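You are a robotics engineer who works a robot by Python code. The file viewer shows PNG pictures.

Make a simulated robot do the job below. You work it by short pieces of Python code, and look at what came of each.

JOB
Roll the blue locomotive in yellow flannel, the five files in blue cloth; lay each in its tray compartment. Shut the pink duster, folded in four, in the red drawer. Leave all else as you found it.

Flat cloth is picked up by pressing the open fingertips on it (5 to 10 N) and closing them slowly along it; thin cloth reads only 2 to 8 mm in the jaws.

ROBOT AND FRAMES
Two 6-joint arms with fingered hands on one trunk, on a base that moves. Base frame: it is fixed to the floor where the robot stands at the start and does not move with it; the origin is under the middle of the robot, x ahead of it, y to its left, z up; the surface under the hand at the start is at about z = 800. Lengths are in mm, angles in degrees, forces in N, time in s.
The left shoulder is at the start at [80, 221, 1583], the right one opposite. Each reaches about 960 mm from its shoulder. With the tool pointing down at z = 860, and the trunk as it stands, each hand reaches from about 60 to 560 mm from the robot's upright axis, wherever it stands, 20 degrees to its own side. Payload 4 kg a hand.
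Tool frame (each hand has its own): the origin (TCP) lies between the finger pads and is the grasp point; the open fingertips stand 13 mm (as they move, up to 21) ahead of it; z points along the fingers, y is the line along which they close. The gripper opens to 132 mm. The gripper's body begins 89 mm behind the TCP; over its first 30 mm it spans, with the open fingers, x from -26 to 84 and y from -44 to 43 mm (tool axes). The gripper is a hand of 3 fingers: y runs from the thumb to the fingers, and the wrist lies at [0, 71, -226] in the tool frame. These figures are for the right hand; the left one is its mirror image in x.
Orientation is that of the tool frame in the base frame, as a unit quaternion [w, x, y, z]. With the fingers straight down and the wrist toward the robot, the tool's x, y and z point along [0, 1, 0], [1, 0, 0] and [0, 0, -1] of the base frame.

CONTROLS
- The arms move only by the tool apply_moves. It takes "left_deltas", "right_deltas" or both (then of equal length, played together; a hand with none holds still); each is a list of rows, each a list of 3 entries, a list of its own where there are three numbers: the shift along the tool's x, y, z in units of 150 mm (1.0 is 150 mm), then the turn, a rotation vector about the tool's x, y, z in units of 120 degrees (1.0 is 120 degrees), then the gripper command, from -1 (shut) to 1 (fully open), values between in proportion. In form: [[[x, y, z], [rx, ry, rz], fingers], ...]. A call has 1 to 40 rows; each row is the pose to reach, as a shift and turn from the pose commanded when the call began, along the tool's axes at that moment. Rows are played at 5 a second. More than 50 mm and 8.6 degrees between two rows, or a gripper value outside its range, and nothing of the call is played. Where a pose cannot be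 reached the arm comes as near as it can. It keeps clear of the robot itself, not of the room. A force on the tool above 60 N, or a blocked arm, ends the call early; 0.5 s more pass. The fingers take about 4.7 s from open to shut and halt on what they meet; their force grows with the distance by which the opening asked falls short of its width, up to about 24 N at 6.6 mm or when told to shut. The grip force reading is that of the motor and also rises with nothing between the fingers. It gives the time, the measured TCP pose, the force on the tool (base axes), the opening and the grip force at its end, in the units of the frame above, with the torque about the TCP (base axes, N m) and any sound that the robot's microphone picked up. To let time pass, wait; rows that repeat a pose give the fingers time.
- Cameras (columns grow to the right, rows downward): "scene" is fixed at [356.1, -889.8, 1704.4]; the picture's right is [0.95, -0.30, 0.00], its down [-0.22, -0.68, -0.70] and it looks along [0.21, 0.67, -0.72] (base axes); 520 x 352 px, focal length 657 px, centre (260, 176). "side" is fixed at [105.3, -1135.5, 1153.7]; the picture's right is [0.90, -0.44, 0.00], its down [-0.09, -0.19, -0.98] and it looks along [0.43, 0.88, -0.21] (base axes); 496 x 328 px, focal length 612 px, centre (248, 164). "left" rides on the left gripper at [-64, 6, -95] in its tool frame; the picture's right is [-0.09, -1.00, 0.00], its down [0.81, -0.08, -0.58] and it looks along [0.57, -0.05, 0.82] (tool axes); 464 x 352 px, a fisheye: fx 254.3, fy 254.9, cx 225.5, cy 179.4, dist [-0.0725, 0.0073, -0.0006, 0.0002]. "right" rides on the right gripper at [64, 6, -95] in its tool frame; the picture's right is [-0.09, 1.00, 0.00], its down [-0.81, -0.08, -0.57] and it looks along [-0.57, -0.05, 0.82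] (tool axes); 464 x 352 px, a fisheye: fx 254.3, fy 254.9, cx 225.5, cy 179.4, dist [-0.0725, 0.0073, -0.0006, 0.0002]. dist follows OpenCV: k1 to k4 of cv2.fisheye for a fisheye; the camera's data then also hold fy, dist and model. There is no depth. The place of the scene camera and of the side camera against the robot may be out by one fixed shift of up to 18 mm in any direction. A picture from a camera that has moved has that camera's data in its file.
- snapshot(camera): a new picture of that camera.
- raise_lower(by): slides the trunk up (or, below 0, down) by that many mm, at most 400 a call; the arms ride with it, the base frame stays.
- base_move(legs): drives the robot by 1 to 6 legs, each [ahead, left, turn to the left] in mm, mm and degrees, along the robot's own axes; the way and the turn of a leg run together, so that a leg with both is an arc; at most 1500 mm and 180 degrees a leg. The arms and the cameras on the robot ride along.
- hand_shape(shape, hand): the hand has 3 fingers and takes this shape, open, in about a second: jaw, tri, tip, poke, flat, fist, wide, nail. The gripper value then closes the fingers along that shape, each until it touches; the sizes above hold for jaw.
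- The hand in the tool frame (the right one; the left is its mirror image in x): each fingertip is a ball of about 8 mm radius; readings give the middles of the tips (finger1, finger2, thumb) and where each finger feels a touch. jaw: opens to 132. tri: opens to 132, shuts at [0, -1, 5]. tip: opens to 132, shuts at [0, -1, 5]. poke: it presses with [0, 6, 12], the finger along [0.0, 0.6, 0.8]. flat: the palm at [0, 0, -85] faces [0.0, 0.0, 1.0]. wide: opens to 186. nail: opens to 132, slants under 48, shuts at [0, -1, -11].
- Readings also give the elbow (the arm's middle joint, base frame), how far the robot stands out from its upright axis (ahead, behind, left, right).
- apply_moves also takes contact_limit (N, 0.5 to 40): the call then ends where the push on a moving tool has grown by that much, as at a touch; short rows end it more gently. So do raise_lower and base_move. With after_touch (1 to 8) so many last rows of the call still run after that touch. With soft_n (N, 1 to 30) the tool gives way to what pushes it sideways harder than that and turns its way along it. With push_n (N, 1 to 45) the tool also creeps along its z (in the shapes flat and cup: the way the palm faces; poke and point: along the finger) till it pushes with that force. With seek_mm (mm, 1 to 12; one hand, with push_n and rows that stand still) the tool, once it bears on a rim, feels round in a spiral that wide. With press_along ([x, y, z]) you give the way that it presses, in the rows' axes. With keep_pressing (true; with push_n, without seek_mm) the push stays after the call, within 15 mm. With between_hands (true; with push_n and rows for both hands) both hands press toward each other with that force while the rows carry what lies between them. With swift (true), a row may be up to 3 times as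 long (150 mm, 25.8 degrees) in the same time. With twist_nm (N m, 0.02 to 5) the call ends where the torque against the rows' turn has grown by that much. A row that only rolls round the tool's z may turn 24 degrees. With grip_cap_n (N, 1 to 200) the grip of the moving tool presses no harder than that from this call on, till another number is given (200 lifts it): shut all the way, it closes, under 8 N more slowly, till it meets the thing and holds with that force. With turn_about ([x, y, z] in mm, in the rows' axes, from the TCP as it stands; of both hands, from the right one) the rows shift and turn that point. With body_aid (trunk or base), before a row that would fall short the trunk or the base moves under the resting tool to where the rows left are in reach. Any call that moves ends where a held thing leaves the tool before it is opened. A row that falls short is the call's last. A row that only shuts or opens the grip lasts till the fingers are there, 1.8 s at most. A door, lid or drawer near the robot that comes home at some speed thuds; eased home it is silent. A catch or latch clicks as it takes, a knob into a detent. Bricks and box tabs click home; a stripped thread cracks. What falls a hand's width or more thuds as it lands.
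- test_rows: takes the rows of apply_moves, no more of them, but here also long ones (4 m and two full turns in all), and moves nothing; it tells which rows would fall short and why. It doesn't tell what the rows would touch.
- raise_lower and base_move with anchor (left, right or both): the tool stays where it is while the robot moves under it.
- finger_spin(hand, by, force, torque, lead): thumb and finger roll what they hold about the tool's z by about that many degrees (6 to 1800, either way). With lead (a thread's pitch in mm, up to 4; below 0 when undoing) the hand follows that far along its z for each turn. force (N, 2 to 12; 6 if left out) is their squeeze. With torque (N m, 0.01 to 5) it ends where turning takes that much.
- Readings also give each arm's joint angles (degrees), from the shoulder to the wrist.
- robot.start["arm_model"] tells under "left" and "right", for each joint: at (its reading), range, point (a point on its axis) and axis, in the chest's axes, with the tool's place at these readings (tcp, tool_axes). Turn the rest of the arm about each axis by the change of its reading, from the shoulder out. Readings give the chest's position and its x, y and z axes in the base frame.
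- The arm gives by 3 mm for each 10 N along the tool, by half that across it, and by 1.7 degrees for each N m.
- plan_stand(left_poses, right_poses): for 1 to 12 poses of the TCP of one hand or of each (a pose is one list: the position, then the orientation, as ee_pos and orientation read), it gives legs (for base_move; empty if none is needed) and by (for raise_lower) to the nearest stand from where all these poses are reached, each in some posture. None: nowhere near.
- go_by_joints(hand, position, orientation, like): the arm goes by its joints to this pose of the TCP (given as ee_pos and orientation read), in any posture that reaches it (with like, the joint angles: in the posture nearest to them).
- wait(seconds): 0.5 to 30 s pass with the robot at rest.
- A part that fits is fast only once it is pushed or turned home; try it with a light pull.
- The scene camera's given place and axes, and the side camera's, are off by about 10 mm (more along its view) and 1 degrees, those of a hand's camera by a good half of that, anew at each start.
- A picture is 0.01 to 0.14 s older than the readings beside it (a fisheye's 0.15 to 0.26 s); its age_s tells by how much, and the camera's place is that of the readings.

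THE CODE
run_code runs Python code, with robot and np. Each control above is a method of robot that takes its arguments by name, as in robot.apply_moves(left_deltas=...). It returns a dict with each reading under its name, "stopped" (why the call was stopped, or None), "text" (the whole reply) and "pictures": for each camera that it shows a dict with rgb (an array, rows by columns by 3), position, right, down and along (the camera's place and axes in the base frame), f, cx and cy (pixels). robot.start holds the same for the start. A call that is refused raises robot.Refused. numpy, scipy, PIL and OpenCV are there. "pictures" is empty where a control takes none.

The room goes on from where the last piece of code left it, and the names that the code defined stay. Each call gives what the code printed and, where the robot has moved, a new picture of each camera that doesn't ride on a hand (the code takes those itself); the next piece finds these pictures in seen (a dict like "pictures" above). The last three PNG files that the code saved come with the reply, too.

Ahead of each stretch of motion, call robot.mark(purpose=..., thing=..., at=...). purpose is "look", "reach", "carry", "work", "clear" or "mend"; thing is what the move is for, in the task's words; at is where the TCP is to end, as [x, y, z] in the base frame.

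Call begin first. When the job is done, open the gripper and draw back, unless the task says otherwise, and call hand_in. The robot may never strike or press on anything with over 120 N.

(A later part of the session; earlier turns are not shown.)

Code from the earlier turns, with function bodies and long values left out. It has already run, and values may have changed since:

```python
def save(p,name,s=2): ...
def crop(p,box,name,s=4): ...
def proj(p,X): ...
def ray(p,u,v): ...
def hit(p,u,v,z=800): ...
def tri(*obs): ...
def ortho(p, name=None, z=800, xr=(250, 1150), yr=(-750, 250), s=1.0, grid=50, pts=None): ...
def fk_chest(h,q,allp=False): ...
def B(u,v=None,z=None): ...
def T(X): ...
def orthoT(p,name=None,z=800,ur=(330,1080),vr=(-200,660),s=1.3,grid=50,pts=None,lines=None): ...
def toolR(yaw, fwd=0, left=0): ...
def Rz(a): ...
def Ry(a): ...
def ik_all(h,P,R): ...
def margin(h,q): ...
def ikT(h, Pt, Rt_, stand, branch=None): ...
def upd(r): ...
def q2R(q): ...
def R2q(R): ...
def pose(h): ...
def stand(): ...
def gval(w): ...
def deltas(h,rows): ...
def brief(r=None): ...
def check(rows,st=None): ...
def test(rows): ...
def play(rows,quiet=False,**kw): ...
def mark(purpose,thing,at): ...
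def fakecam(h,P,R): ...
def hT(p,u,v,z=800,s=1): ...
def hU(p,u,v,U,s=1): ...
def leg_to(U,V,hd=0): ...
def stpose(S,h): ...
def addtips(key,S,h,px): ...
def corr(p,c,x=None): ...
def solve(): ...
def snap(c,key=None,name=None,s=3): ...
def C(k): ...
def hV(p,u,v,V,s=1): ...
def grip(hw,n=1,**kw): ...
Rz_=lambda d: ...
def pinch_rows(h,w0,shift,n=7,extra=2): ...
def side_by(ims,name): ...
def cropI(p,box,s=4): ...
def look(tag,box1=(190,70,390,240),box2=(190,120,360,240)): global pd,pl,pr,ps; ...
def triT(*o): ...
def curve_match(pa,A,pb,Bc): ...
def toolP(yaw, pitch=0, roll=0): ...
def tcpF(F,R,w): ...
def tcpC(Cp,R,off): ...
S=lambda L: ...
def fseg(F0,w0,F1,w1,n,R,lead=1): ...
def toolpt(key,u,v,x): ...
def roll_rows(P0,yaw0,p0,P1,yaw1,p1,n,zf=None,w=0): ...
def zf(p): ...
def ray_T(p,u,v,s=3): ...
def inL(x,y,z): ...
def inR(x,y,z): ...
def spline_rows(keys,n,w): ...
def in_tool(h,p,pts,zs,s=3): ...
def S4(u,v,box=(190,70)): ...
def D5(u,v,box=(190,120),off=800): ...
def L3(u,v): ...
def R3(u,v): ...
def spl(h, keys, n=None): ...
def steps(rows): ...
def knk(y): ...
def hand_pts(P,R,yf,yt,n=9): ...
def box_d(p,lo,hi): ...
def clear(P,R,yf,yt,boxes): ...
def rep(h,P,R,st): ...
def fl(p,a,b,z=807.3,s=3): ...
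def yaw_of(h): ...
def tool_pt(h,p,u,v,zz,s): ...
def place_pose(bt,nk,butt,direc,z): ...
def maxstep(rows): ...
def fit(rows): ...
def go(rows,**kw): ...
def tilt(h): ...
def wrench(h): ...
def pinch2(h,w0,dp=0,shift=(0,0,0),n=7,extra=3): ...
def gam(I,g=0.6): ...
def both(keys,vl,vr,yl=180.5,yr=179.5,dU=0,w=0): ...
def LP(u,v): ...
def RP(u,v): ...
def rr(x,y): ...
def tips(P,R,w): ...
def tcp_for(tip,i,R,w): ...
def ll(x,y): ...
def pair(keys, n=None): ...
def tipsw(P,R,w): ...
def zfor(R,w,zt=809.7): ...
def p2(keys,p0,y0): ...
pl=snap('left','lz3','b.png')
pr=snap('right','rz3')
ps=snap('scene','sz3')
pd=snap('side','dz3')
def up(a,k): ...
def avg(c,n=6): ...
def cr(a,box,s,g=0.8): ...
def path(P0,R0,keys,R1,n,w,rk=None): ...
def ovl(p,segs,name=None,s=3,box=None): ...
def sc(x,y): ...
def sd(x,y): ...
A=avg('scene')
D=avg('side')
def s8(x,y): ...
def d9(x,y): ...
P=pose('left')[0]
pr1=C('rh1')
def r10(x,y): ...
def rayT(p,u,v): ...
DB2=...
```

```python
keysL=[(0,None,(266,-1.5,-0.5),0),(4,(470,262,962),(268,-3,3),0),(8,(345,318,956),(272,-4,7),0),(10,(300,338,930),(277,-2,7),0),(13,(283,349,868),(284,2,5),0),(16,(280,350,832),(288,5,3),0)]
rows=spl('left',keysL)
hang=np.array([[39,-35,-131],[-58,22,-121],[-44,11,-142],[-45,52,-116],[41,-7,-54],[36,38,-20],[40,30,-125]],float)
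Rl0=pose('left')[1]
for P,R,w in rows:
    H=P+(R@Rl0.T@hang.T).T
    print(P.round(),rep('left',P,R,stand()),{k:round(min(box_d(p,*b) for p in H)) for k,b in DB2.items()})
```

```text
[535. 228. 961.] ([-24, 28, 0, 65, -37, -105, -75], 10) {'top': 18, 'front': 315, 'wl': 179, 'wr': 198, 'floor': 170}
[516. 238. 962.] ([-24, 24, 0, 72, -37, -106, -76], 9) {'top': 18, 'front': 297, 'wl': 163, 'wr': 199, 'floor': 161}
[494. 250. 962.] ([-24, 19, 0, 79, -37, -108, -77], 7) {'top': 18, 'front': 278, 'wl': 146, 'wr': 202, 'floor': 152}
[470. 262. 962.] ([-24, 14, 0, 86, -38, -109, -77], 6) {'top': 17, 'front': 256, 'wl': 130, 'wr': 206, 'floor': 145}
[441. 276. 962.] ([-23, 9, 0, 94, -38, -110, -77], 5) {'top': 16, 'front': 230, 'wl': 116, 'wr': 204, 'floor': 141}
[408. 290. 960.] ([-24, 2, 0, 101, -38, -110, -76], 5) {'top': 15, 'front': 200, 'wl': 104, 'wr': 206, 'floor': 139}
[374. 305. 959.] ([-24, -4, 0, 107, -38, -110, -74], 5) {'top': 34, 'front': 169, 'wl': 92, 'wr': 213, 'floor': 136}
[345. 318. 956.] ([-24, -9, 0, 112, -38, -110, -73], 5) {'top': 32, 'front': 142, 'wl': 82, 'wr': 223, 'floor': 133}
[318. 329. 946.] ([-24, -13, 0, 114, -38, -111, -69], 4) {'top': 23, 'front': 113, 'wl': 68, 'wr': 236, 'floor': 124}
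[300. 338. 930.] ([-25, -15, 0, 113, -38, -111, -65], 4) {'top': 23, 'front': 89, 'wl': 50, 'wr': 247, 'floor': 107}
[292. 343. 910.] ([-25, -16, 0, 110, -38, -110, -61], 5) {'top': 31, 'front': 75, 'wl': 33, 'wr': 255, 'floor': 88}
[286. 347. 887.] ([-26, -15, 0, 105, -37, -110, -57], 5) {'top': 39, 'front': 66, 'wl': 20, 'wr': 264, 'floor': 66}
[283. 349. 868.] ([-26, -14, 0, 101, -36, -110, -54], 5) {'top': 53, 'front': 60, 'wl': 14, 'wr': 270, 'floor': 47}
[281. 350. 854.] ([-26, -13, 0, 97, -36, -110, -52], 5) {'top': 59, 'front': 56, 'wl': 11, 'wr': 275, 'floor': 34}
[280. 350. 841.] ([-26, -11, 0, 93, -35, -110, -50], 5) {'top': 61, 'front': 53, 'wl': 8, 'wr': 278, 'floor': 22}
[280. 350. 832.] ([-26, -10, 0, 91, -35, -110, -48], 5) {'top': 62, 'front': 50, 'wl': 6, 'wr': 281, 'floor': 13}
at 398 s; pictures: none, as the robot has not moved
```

```python
mark('carry','pink duster',(280,343,832))
keysL=[(0,None,(266,-1.5,-0.5),0),(5,(470,260,964),(268,-3,3),0),(10,(345,314,958),(272,-4,7),0),(12,(300,333,932),(277,-3,7),0),(15,(283,342,872),(283,1,5),0),(19,(280,343,832),(287,3,3),0)]
r=go({'left':spl('left',keysL)})
def look2(tag,box=(40,110,240,330),s=5):
    global pl,pr,ps,pd
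    pl=snap('left','l'+tag,'b.png'); ps=snap('scene','s'+tag); pd=snap('side','d'+tag)
    side_by([cropI(ps,box,s),cropI(pd,(40,150,180,300),5)],'c.png')
look2('k1')
```

```text
left max step 29.8 2.8
left n 19 min margin 3.9 end q [-26, -11, 0, 92, -34, -108, -49]
t=402.1 stopped=None
 left P[280.3 343.2 831.9] yaw -73 z[ 0.04  0.06 -1.  ] F[-0.8  0.2  0.4] w 0.0 gf 16.1 q[-26, -11, 0, 92, -33, -108, -49]
 right P[119.3 214.6 690.8] yaw 0 z[ 0.67 -0.01 -0.74] F[ 7.4 -1.   0.5] w 0.0 gf 24.0 q[-91, -3, 0, 56, -3, -53, 93]
 stand [-5.2900e+01  1.7220e+02 -1.0000e-01  1.5197e+03]
 extra {"left joints allow a turn about the tool's z of": [110.0, -10.0]}
at 403 s; pictures: scene, side, b.png, c.png
```

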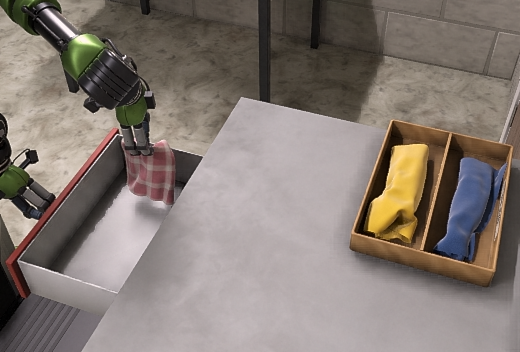

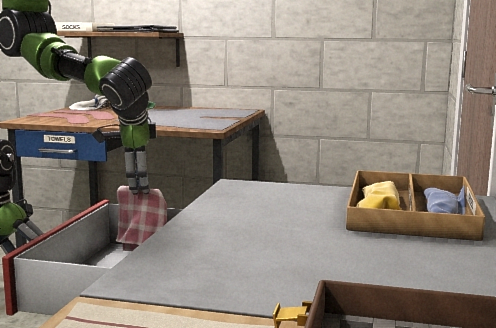

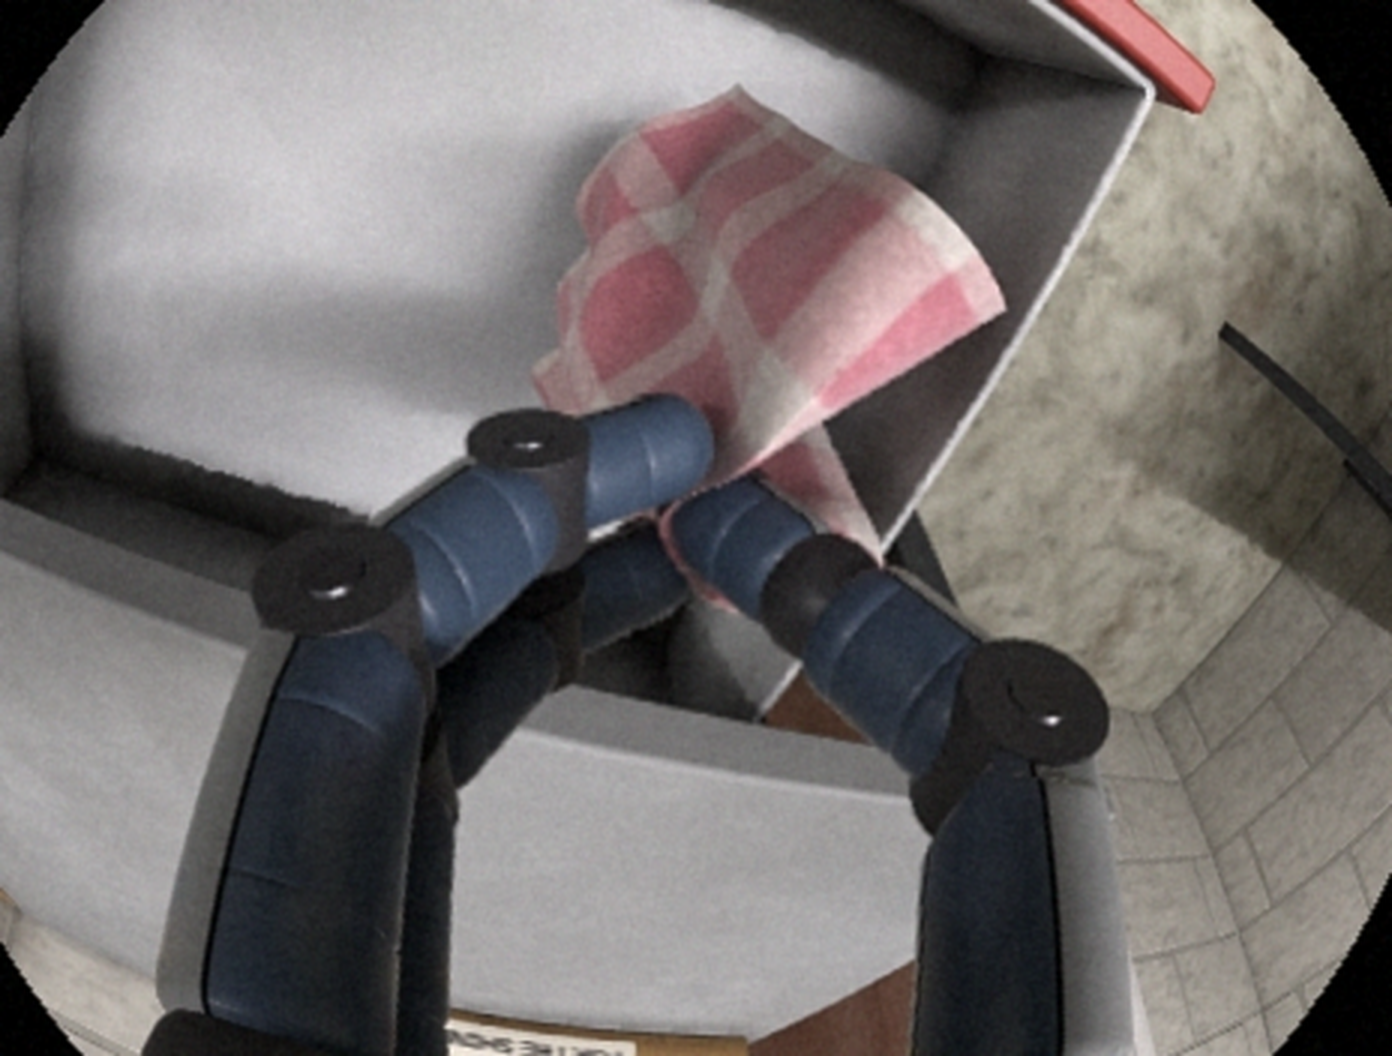

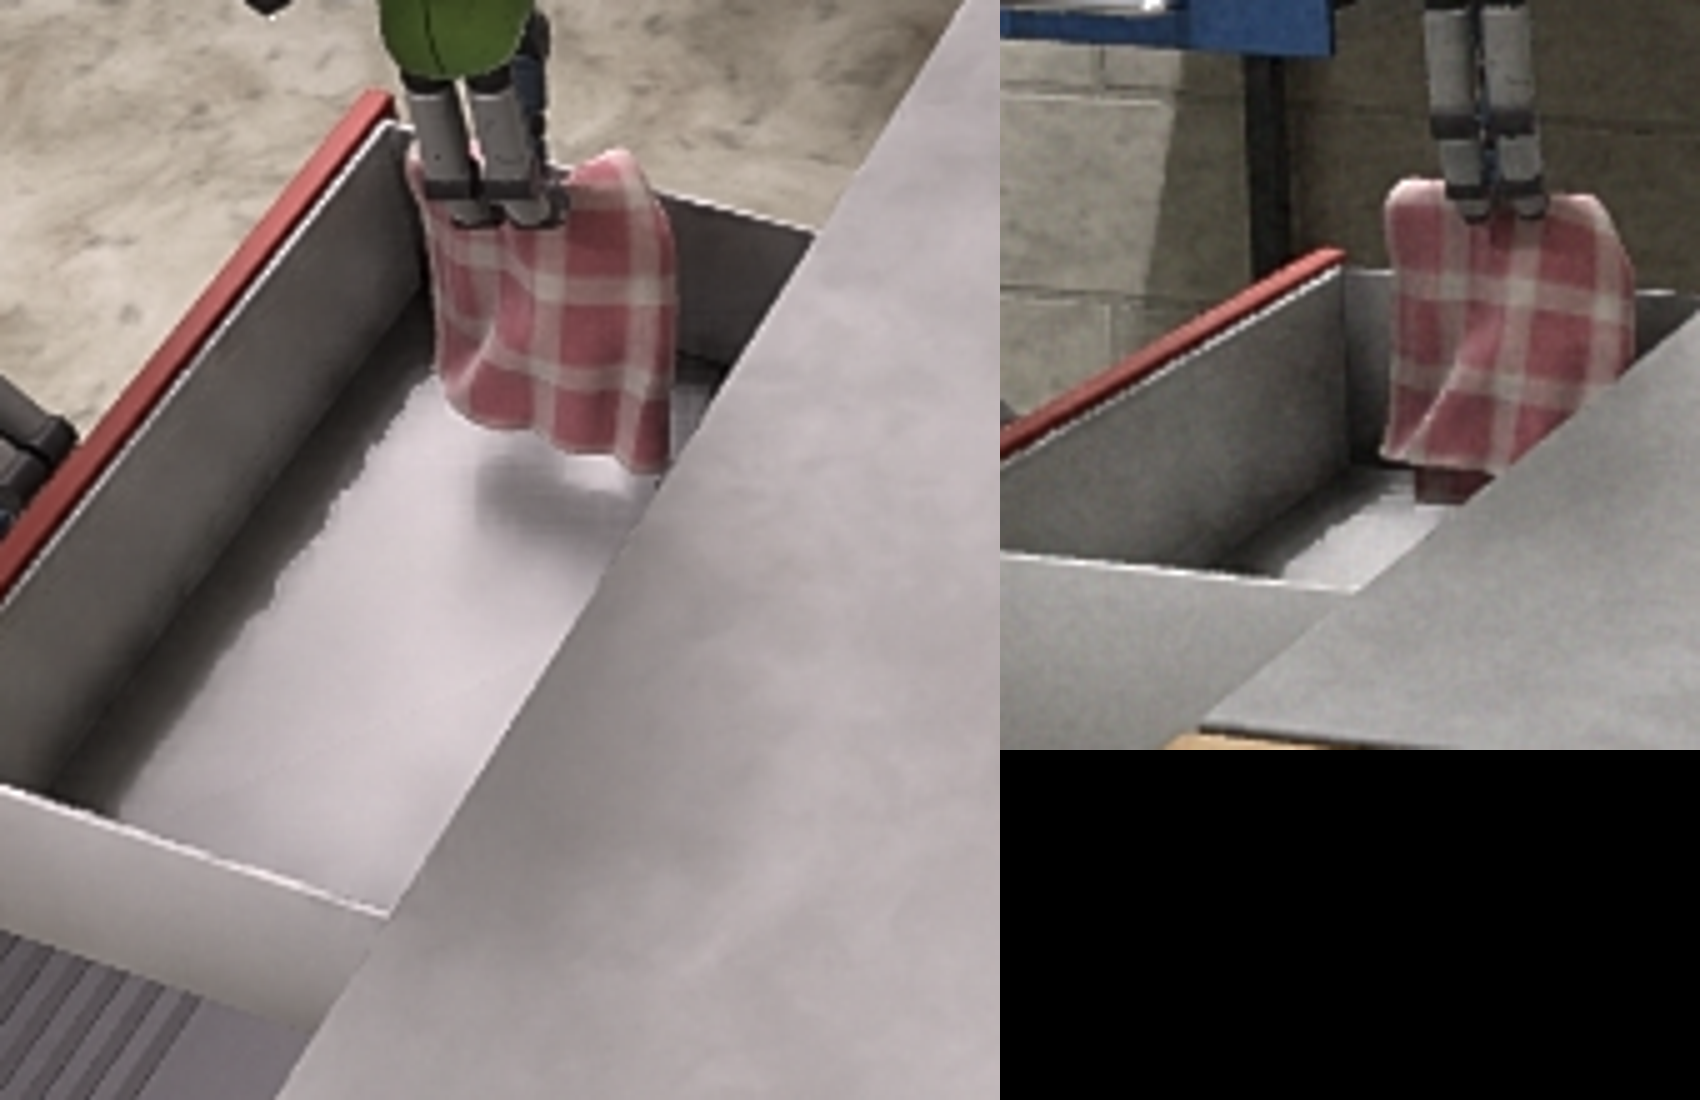

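```python
p4=C('sh4')
def sc(x,y): return (p4,x/4,100+y/4)
print(triT(ll(1150,92),sc(470,140)))
print(triT(ll(978,70),sc(497,268)))
for z in (668,672,676,680): print(z,hT(*ll(978,70),z=z),hT(*ll(38,460),z=z),hT(*ll(22,200),z=z))
for z in (760,765,770): print(z,hT(*ll(1150,92),z=z),hT(*ll(760,715),z=z))
L=avg('left'); cr(L,(0,0,464,352),3,0.55).save('b.png')
```

```text
(array([170.4, 415.4, 773. ]), array([0., 0.]))
(array([178.2, 407.9, 689.6]), array([2.5, 2.5]))
668 [176.3 418.8 668. ] [474.2  60.6 668. ] [327.9  55.1 668. ]
672 [177.  417.2 672. ] [470.2  64.6 672. ] [326.1  59.2 672. ]
676 [177.6 415.5 676. ] [466.1  68.6 676. ] [324.4  63.3 676. ]
680 [178.3 413.9 680. ] [462.   72.6 680. ] [322.6  67.4 680. ]
760 [166.4 424.2 760. ] [398.1 425.9 760. ]
765 [168.  420.8 765. ] [392.5 422.4 765. ]
770 [169.6 417.4 770. ] [386.9 419.  770. ]
at 403 s; pictures: b.png
```

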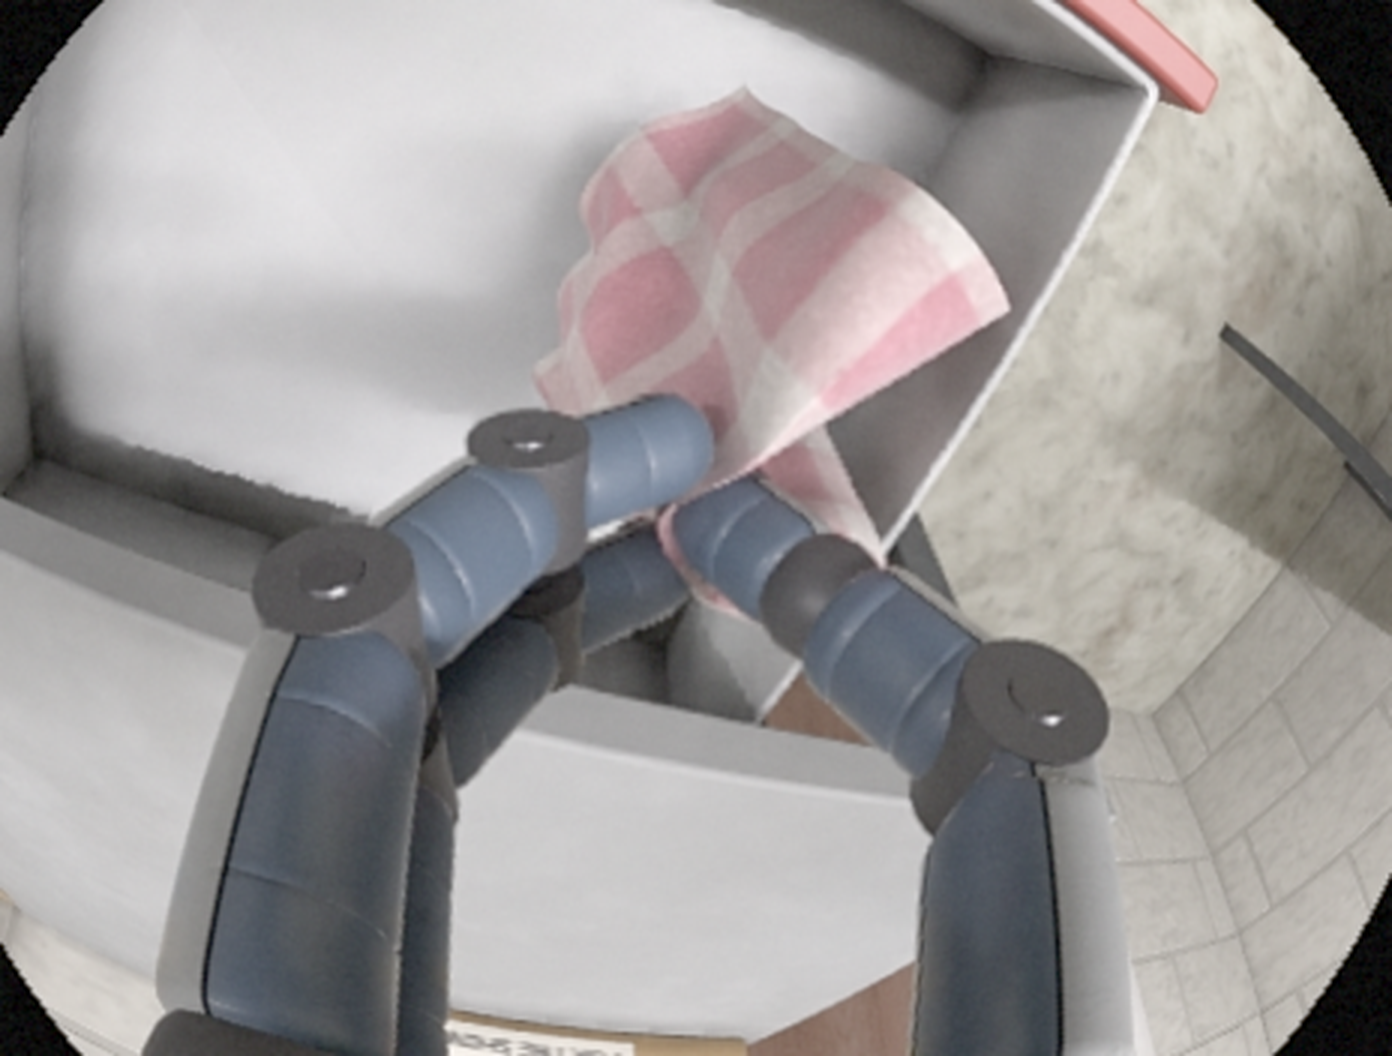

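```python
mark('carry','pink duster',(280,170,703))
keysL=[(0,None,(287,3,3),0),(2,(280,338,820),(287,3,2),0),(5,(280,314,809),(286,3,1),0),(8,(280,288,799),(284,2,0),0),(11,(280,262,785),(281,1,0),0)]
r=go({'left':spl('left',keysL)})
look2('k2')
```

```text
left max step 10.1 1.2
left n 11 min margin 7.1 end q [-37, -2, 0, 75, -27, -104, -41]
t=406.3 stopped=None
 left P[280.1 262.2 785. ] yaw -79 z[-0.01  0.02 -1.  ] F[-0.7  0.6  0. ] w 0.0 gf 15.7 q[-37, -3, 0, 76, -27, -105, -41]
 right P[119.2 214.6 690.8] yaw -0 z[ 0.67 -0.01 -0.74] F[ 7.6 -0.8  0.5] w 0.0 gf 23.7 q[-91, -3, 0, 56, -3, -53, 93]
 stand [-5.2700e+01  1.7190e+02 -1.0000e-01  1.5197e+03]
 extra {"left joints allow a turn about the tool's z of": [120.0, -220.0]}
at 406 s; pictures: scene, side, b.png, c.png
```

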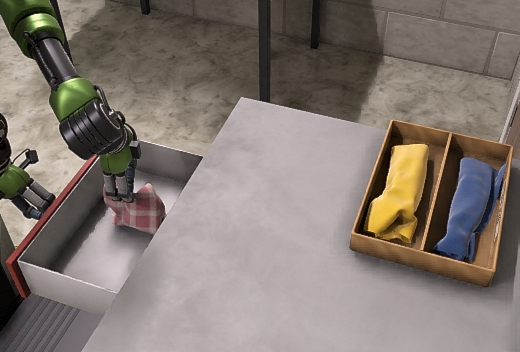

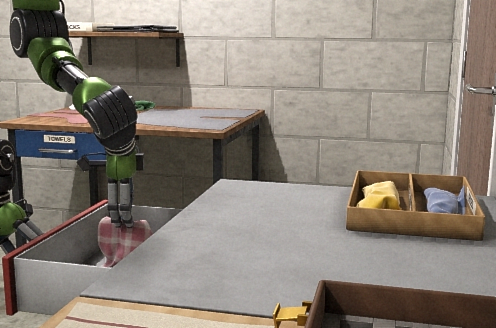

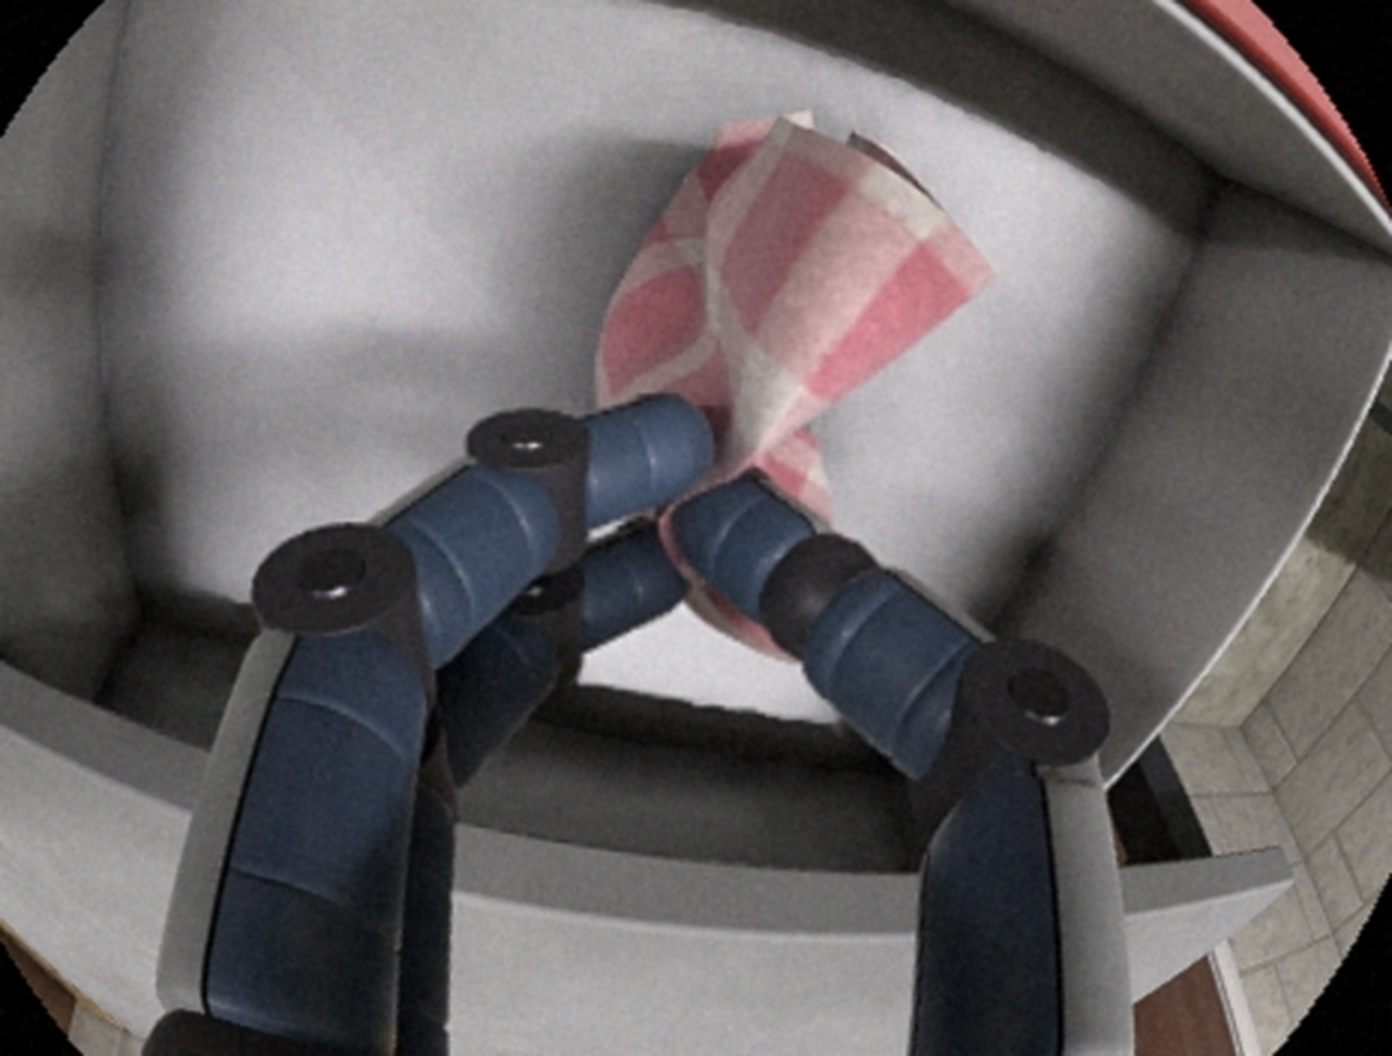

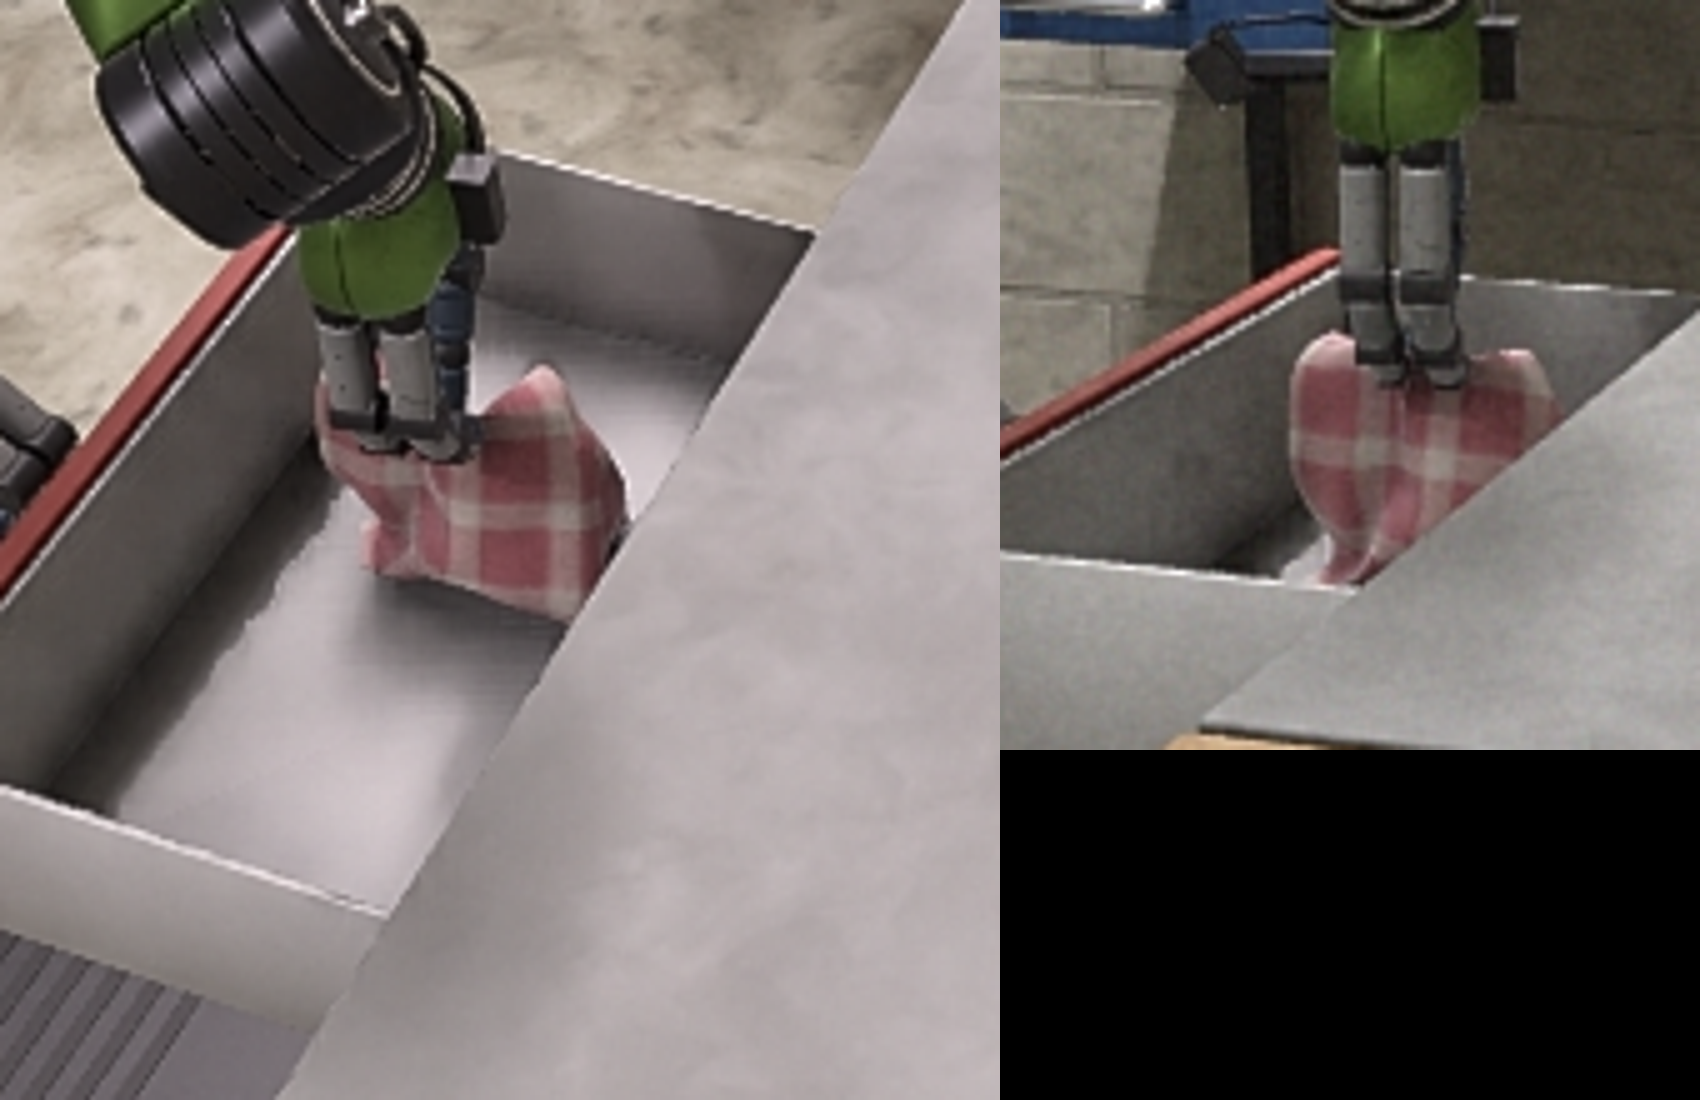

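```python
def s5(x,y): return (ps,40+x/5,110+y/5)
print(hT(*ll(810,112),z=680),hT(*ll(720,125),z=680),hT(*ll(850,133),z=690))
print(triT(ll(720,127),s5(366,568)),triT(ll(810,112),s5(368,522)))
print(hT(*s5(565,620),z=700),hT(*s5(380,575),z=700))
L=avg('left'); A=avg('scene'); cr(L,(180,20,350,240),6,0.8).save('b.png'); cr(A,(90,165,180,250),10).save('c.png')
```

```text
[216.6 281.5 680. ] [227.7 260.7 680. ] [218.4 290.8 690. ]
(array([228.6, 261.3, 677.9]), array([0.3, 0.3])) (array([217.2, 282.4, 679. ]), array([0.9, 0.9]))
[329.2 249.1 700. ] [249.  244.8 700. ]
at 406 s; pictures: b.png, c.png
```

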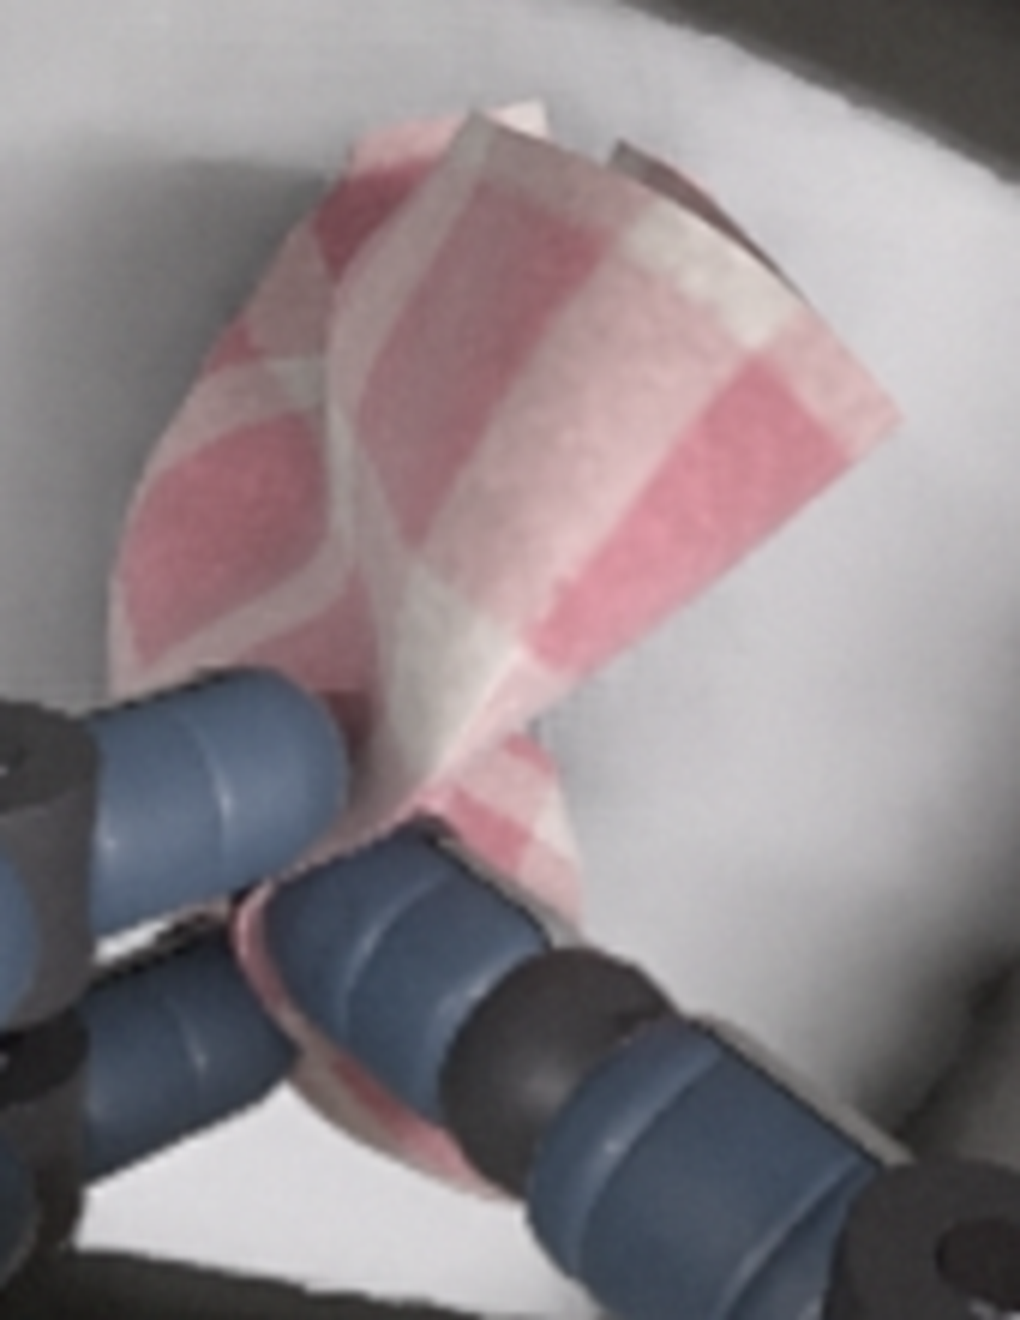

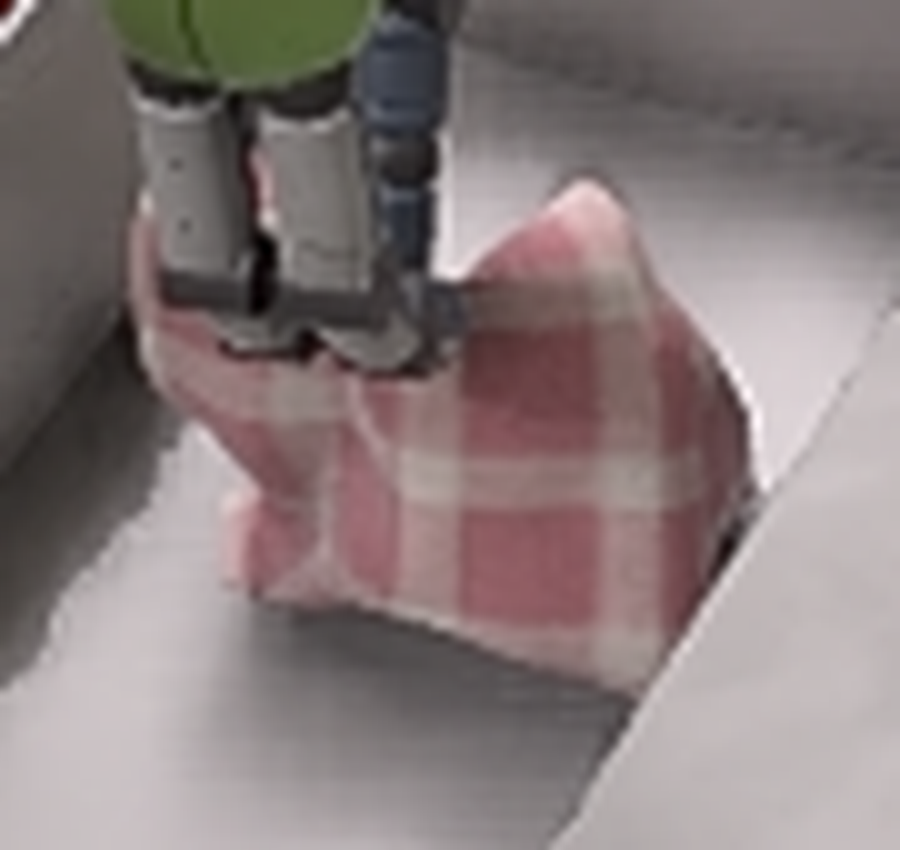

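```python
for Pp,o in [((280,200,783),(275,0)),((280,160,750),(272,0)),((280,139,704),(270,0)),((280,139,692),(270,0)),((280,110,692),(270,-25))]:
    print(Pp,o,rep('left',Pp,toolP(*o),stand()),{k:float(v) for k,v in clear(np.array(Pp,float),toolP(*o),8.3,-8.3,DB2).items()})
mark('carry','pink duster',(280,140,705))
keysL=[(0,None,(281,1,0),0),(3,(280,238,786),(279,1,0),0),(6,(280,210,785),(276,0,0),0),(9,(280,186,776),(274,0,0),0)]
r=go({'left':spl('left',keysL)})
look2('k3')
```

```text
(280, 200, 783) (275, 0) ([-45, 3, 0, 69, -25, -104, -39], 11) {'top': 79.8, 'front': 90.9, 'wl': 170.4, 'wr': 94.1, 'floor': 94.0}
(280, 160, 750) (272, 0) ([-49, 11, 0, 53, -24, -97, -34], 18) {'top': 79.4, 'front': 89.1, 'wl': 203.1, 'wr': 43.8, 'floor': 61.0}
(280, 139, 704) (270, 0) (None, -99) {'top': 61.8, 'front': 77.0, 'wl': 223.0, 'wr': 19.0, 'floor': 15.0}
(280, 139, 692) (270, 0) (None, -99) {'top': 59.3, 'front': 72.1, 'wl': 223.0, 'wr': 19.0, 'floor': 3.0}
(280, 110, 692) (270, -25) ([-44, 10, 0, 43, -12, -65, -39], 41) {'top': 58.3, 'front': 69.3, 'wl': 215.2, 'wr': 11.6, 'floor': -0.0}
left max step 9.6 1.2
left n 9 min margin 9.9 end q [-47, 5, 0, 66, -25, -102, -38]
t=408.7 stopped=None
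 left P[279.3 185.3 775.8] yaw -86 z[ 0.  0. -1.] F[-0.9  0.6  0. ] w 0.0 gf 16.2 q[-47, 5, 0, 66, -24, -103, -37]
 right P[119.2 214.6 690.9] yaw 0 z[ 0.67 -0.01 -0.74] F[ 7.5 -0.4  0.3] w 0.0 gf 23.8 q[-91, -3, 0, 56, -3, -53, 93]
 stand [-5.2600e+01  1.7140e+02 -1.0000e-01  1.5197e+03]
 extra {"left joints allow a turn about the tool's z of": [130.0, -220.0]}
at 409 s; pictures: scene, side, b.png, c.png
```

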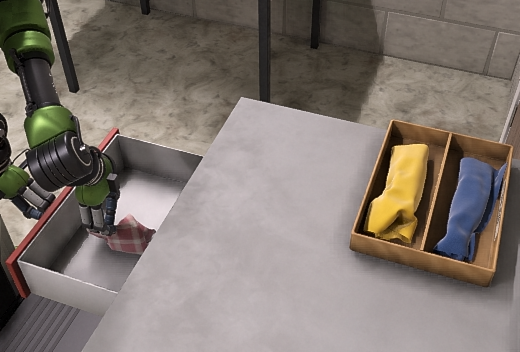

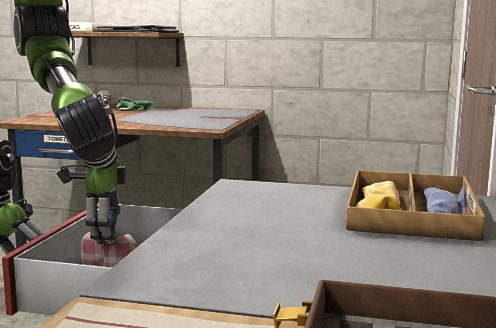

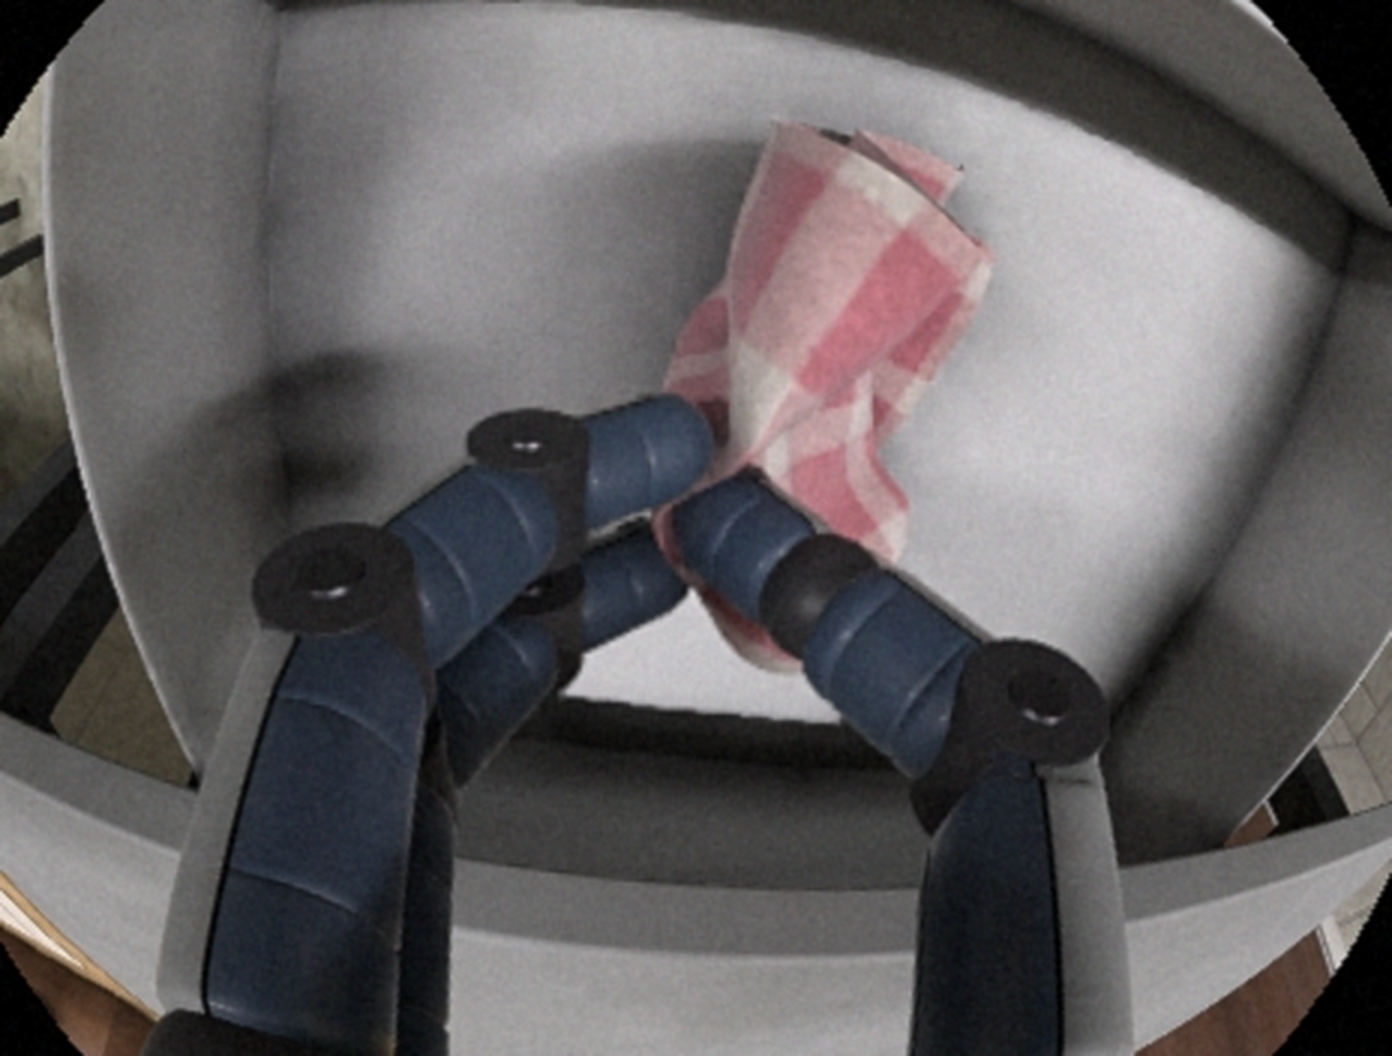

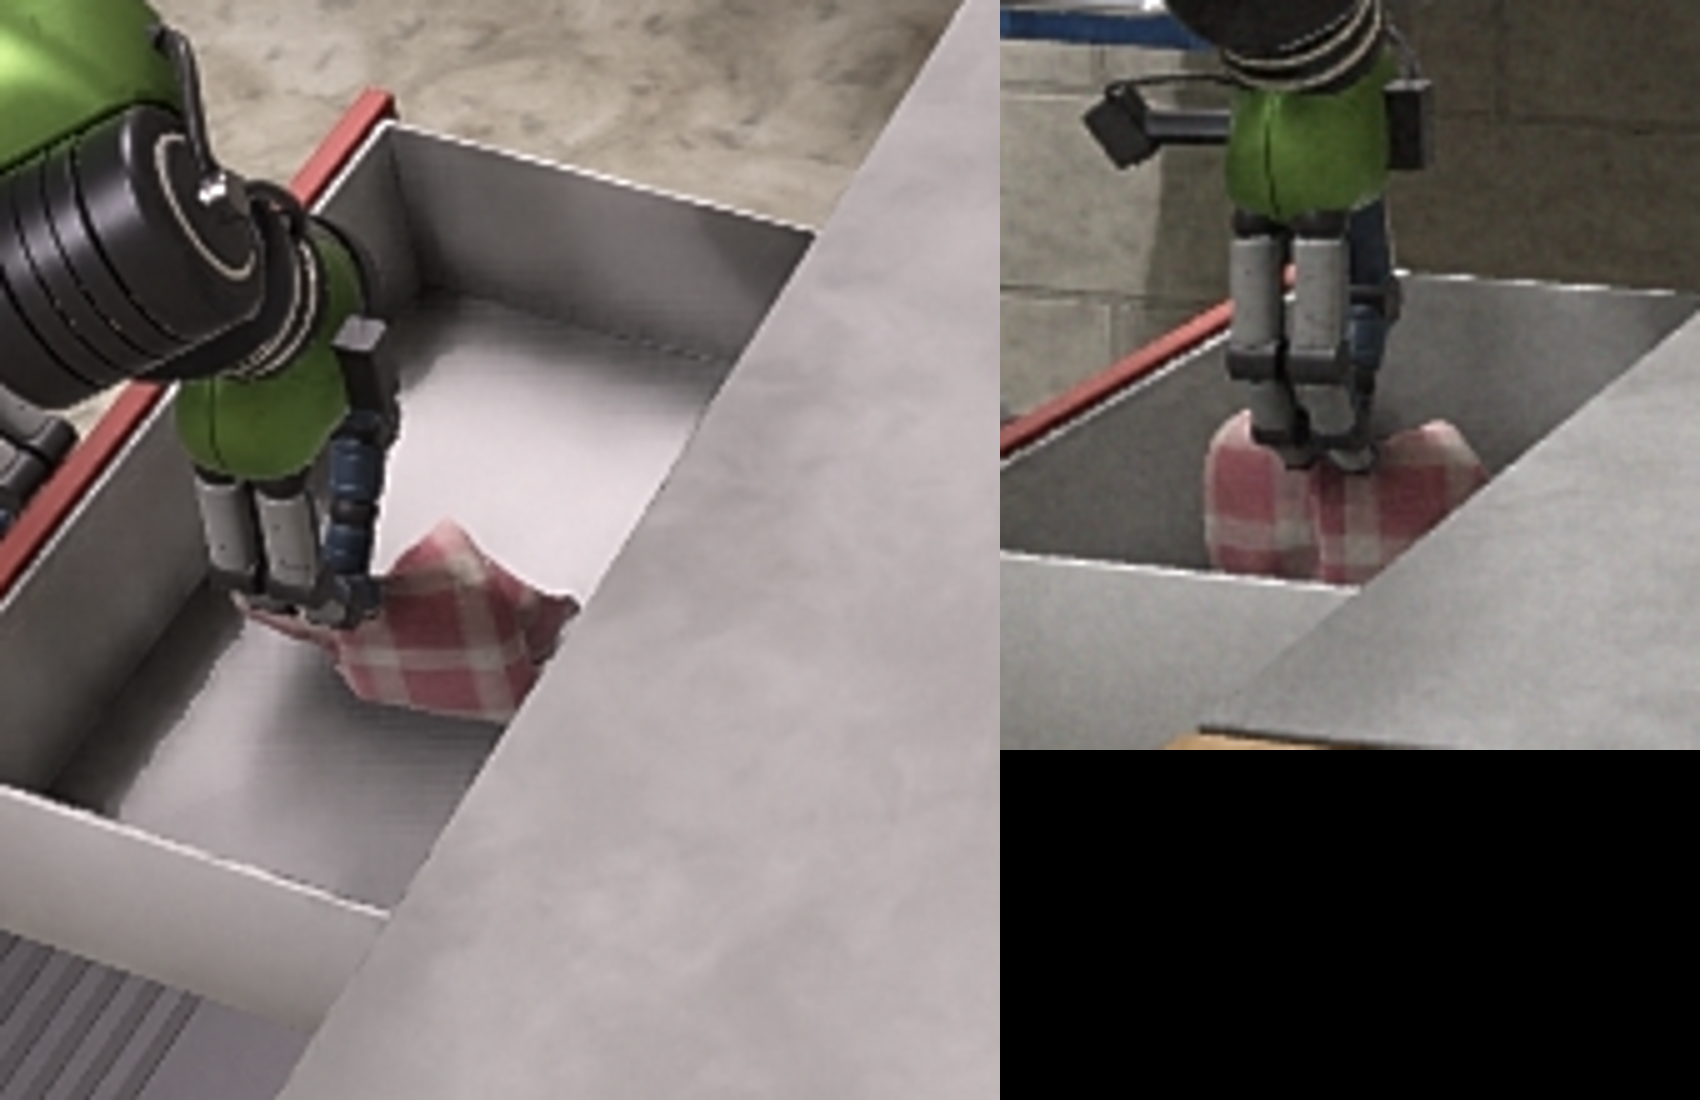

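```python
for q in [(962,168),(860,130),(990,262),(880,432),(905,520),(895,560)]: print(q,hT(*ll(*q),z=680),hT(*ll(*q),z=695))
print(hT(*s5(578,605),z=682),triT(ll(895,560),s5(570,598)))
L=avg('left'); A=avg('scene'); cr(L,(200,25,350,235),6,0.8).save('b.png'); cr(A,(75,190,165,270),10).save('c.png')
for ch in (1519.7,1495,1480):
  st=stand()[:3]+(ch,)
  print(ch,[rep('left',Pp,toolP(*o),st) for Pp,o in [((280,186,776),(274,0)),((280,145,704),(270,0)),((280,145,692),(270,0)),((280,145,704),(270,-5)),((280,145,692),(270,-8))]],rep('right',(120,215,691),toolP(0,-42),st),rep('right',(372,215,691),toolP(0,-42),st))
```

```text
(962, 168) [222.9 250.2 680. ] [222.4 244.3 695. ]
(860, 130) [220.8 221.5 680. ] [220.4 218.  695. ]
(990, 262) [246.1 265.2 680. ] [243.7 258.1 695. ]
(880, 432) [303.3 248.4 680. ] [296.4 242.7 695. ]
(905, 520) [331.2 265.8 680. ] [322.  258.7 695. ]
(895, 560) [346.7 267.7 680. ] [336.3 260.5 695. ]
[321.4 270.5 682. ] (array([328.8, 255.5, 705.9]), array([0.2, 0.2]))
1519.7 [([-47, 5, 0, 66, -25, -103, -38], 12), ([-51, 24, 0, 21, -24, -80, -27], 19), (None, -99), ([-49, 17, 0, 36, -22, -81, -32], 34), ([-48, 17, 0, 33, -22, -76, -32], 31)] ([-90, -4, 0, 56, -2, -52, 91], 17) ([-46, 17, 0, 28, -2, -44, 48], 26)
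1495 [([-47, 3, 0, 72, -25, -107, -40], 8), ([-51, 16, 0, 41, -24, -90, -32], 25), ([-51, 19, 0, 34, -24, -86, -30], 29), ([-49, 12, 0, 48, -22, -88, -35], 27), ([-48, 12, 0, 47, -21, -84, -35], 31)] ([-90, -7, 0, 65, -2, -58, 91], 17) ([-46, 11, 0, 44, -2, -53, 47], 42)
1480 [([-47, 2, 0, 76, -26, -109, -41], 6), ([-51, 14, 0, 48, -24, -94, -34], 21), ([-51, 16, 0, 42, -24, -91, -32], 24), ([-49, 10, 0, 54, -22, -92, -36], 23), ([-48, 9, 0, 53, -21, -88, -36], 27)] ([-90, -9, 0, 70, -2, -61, 91], 17) ([-46, 8, 0, 51, -2, -57, 47], 49)
at 409 s; pictures: b.png, c.png
```

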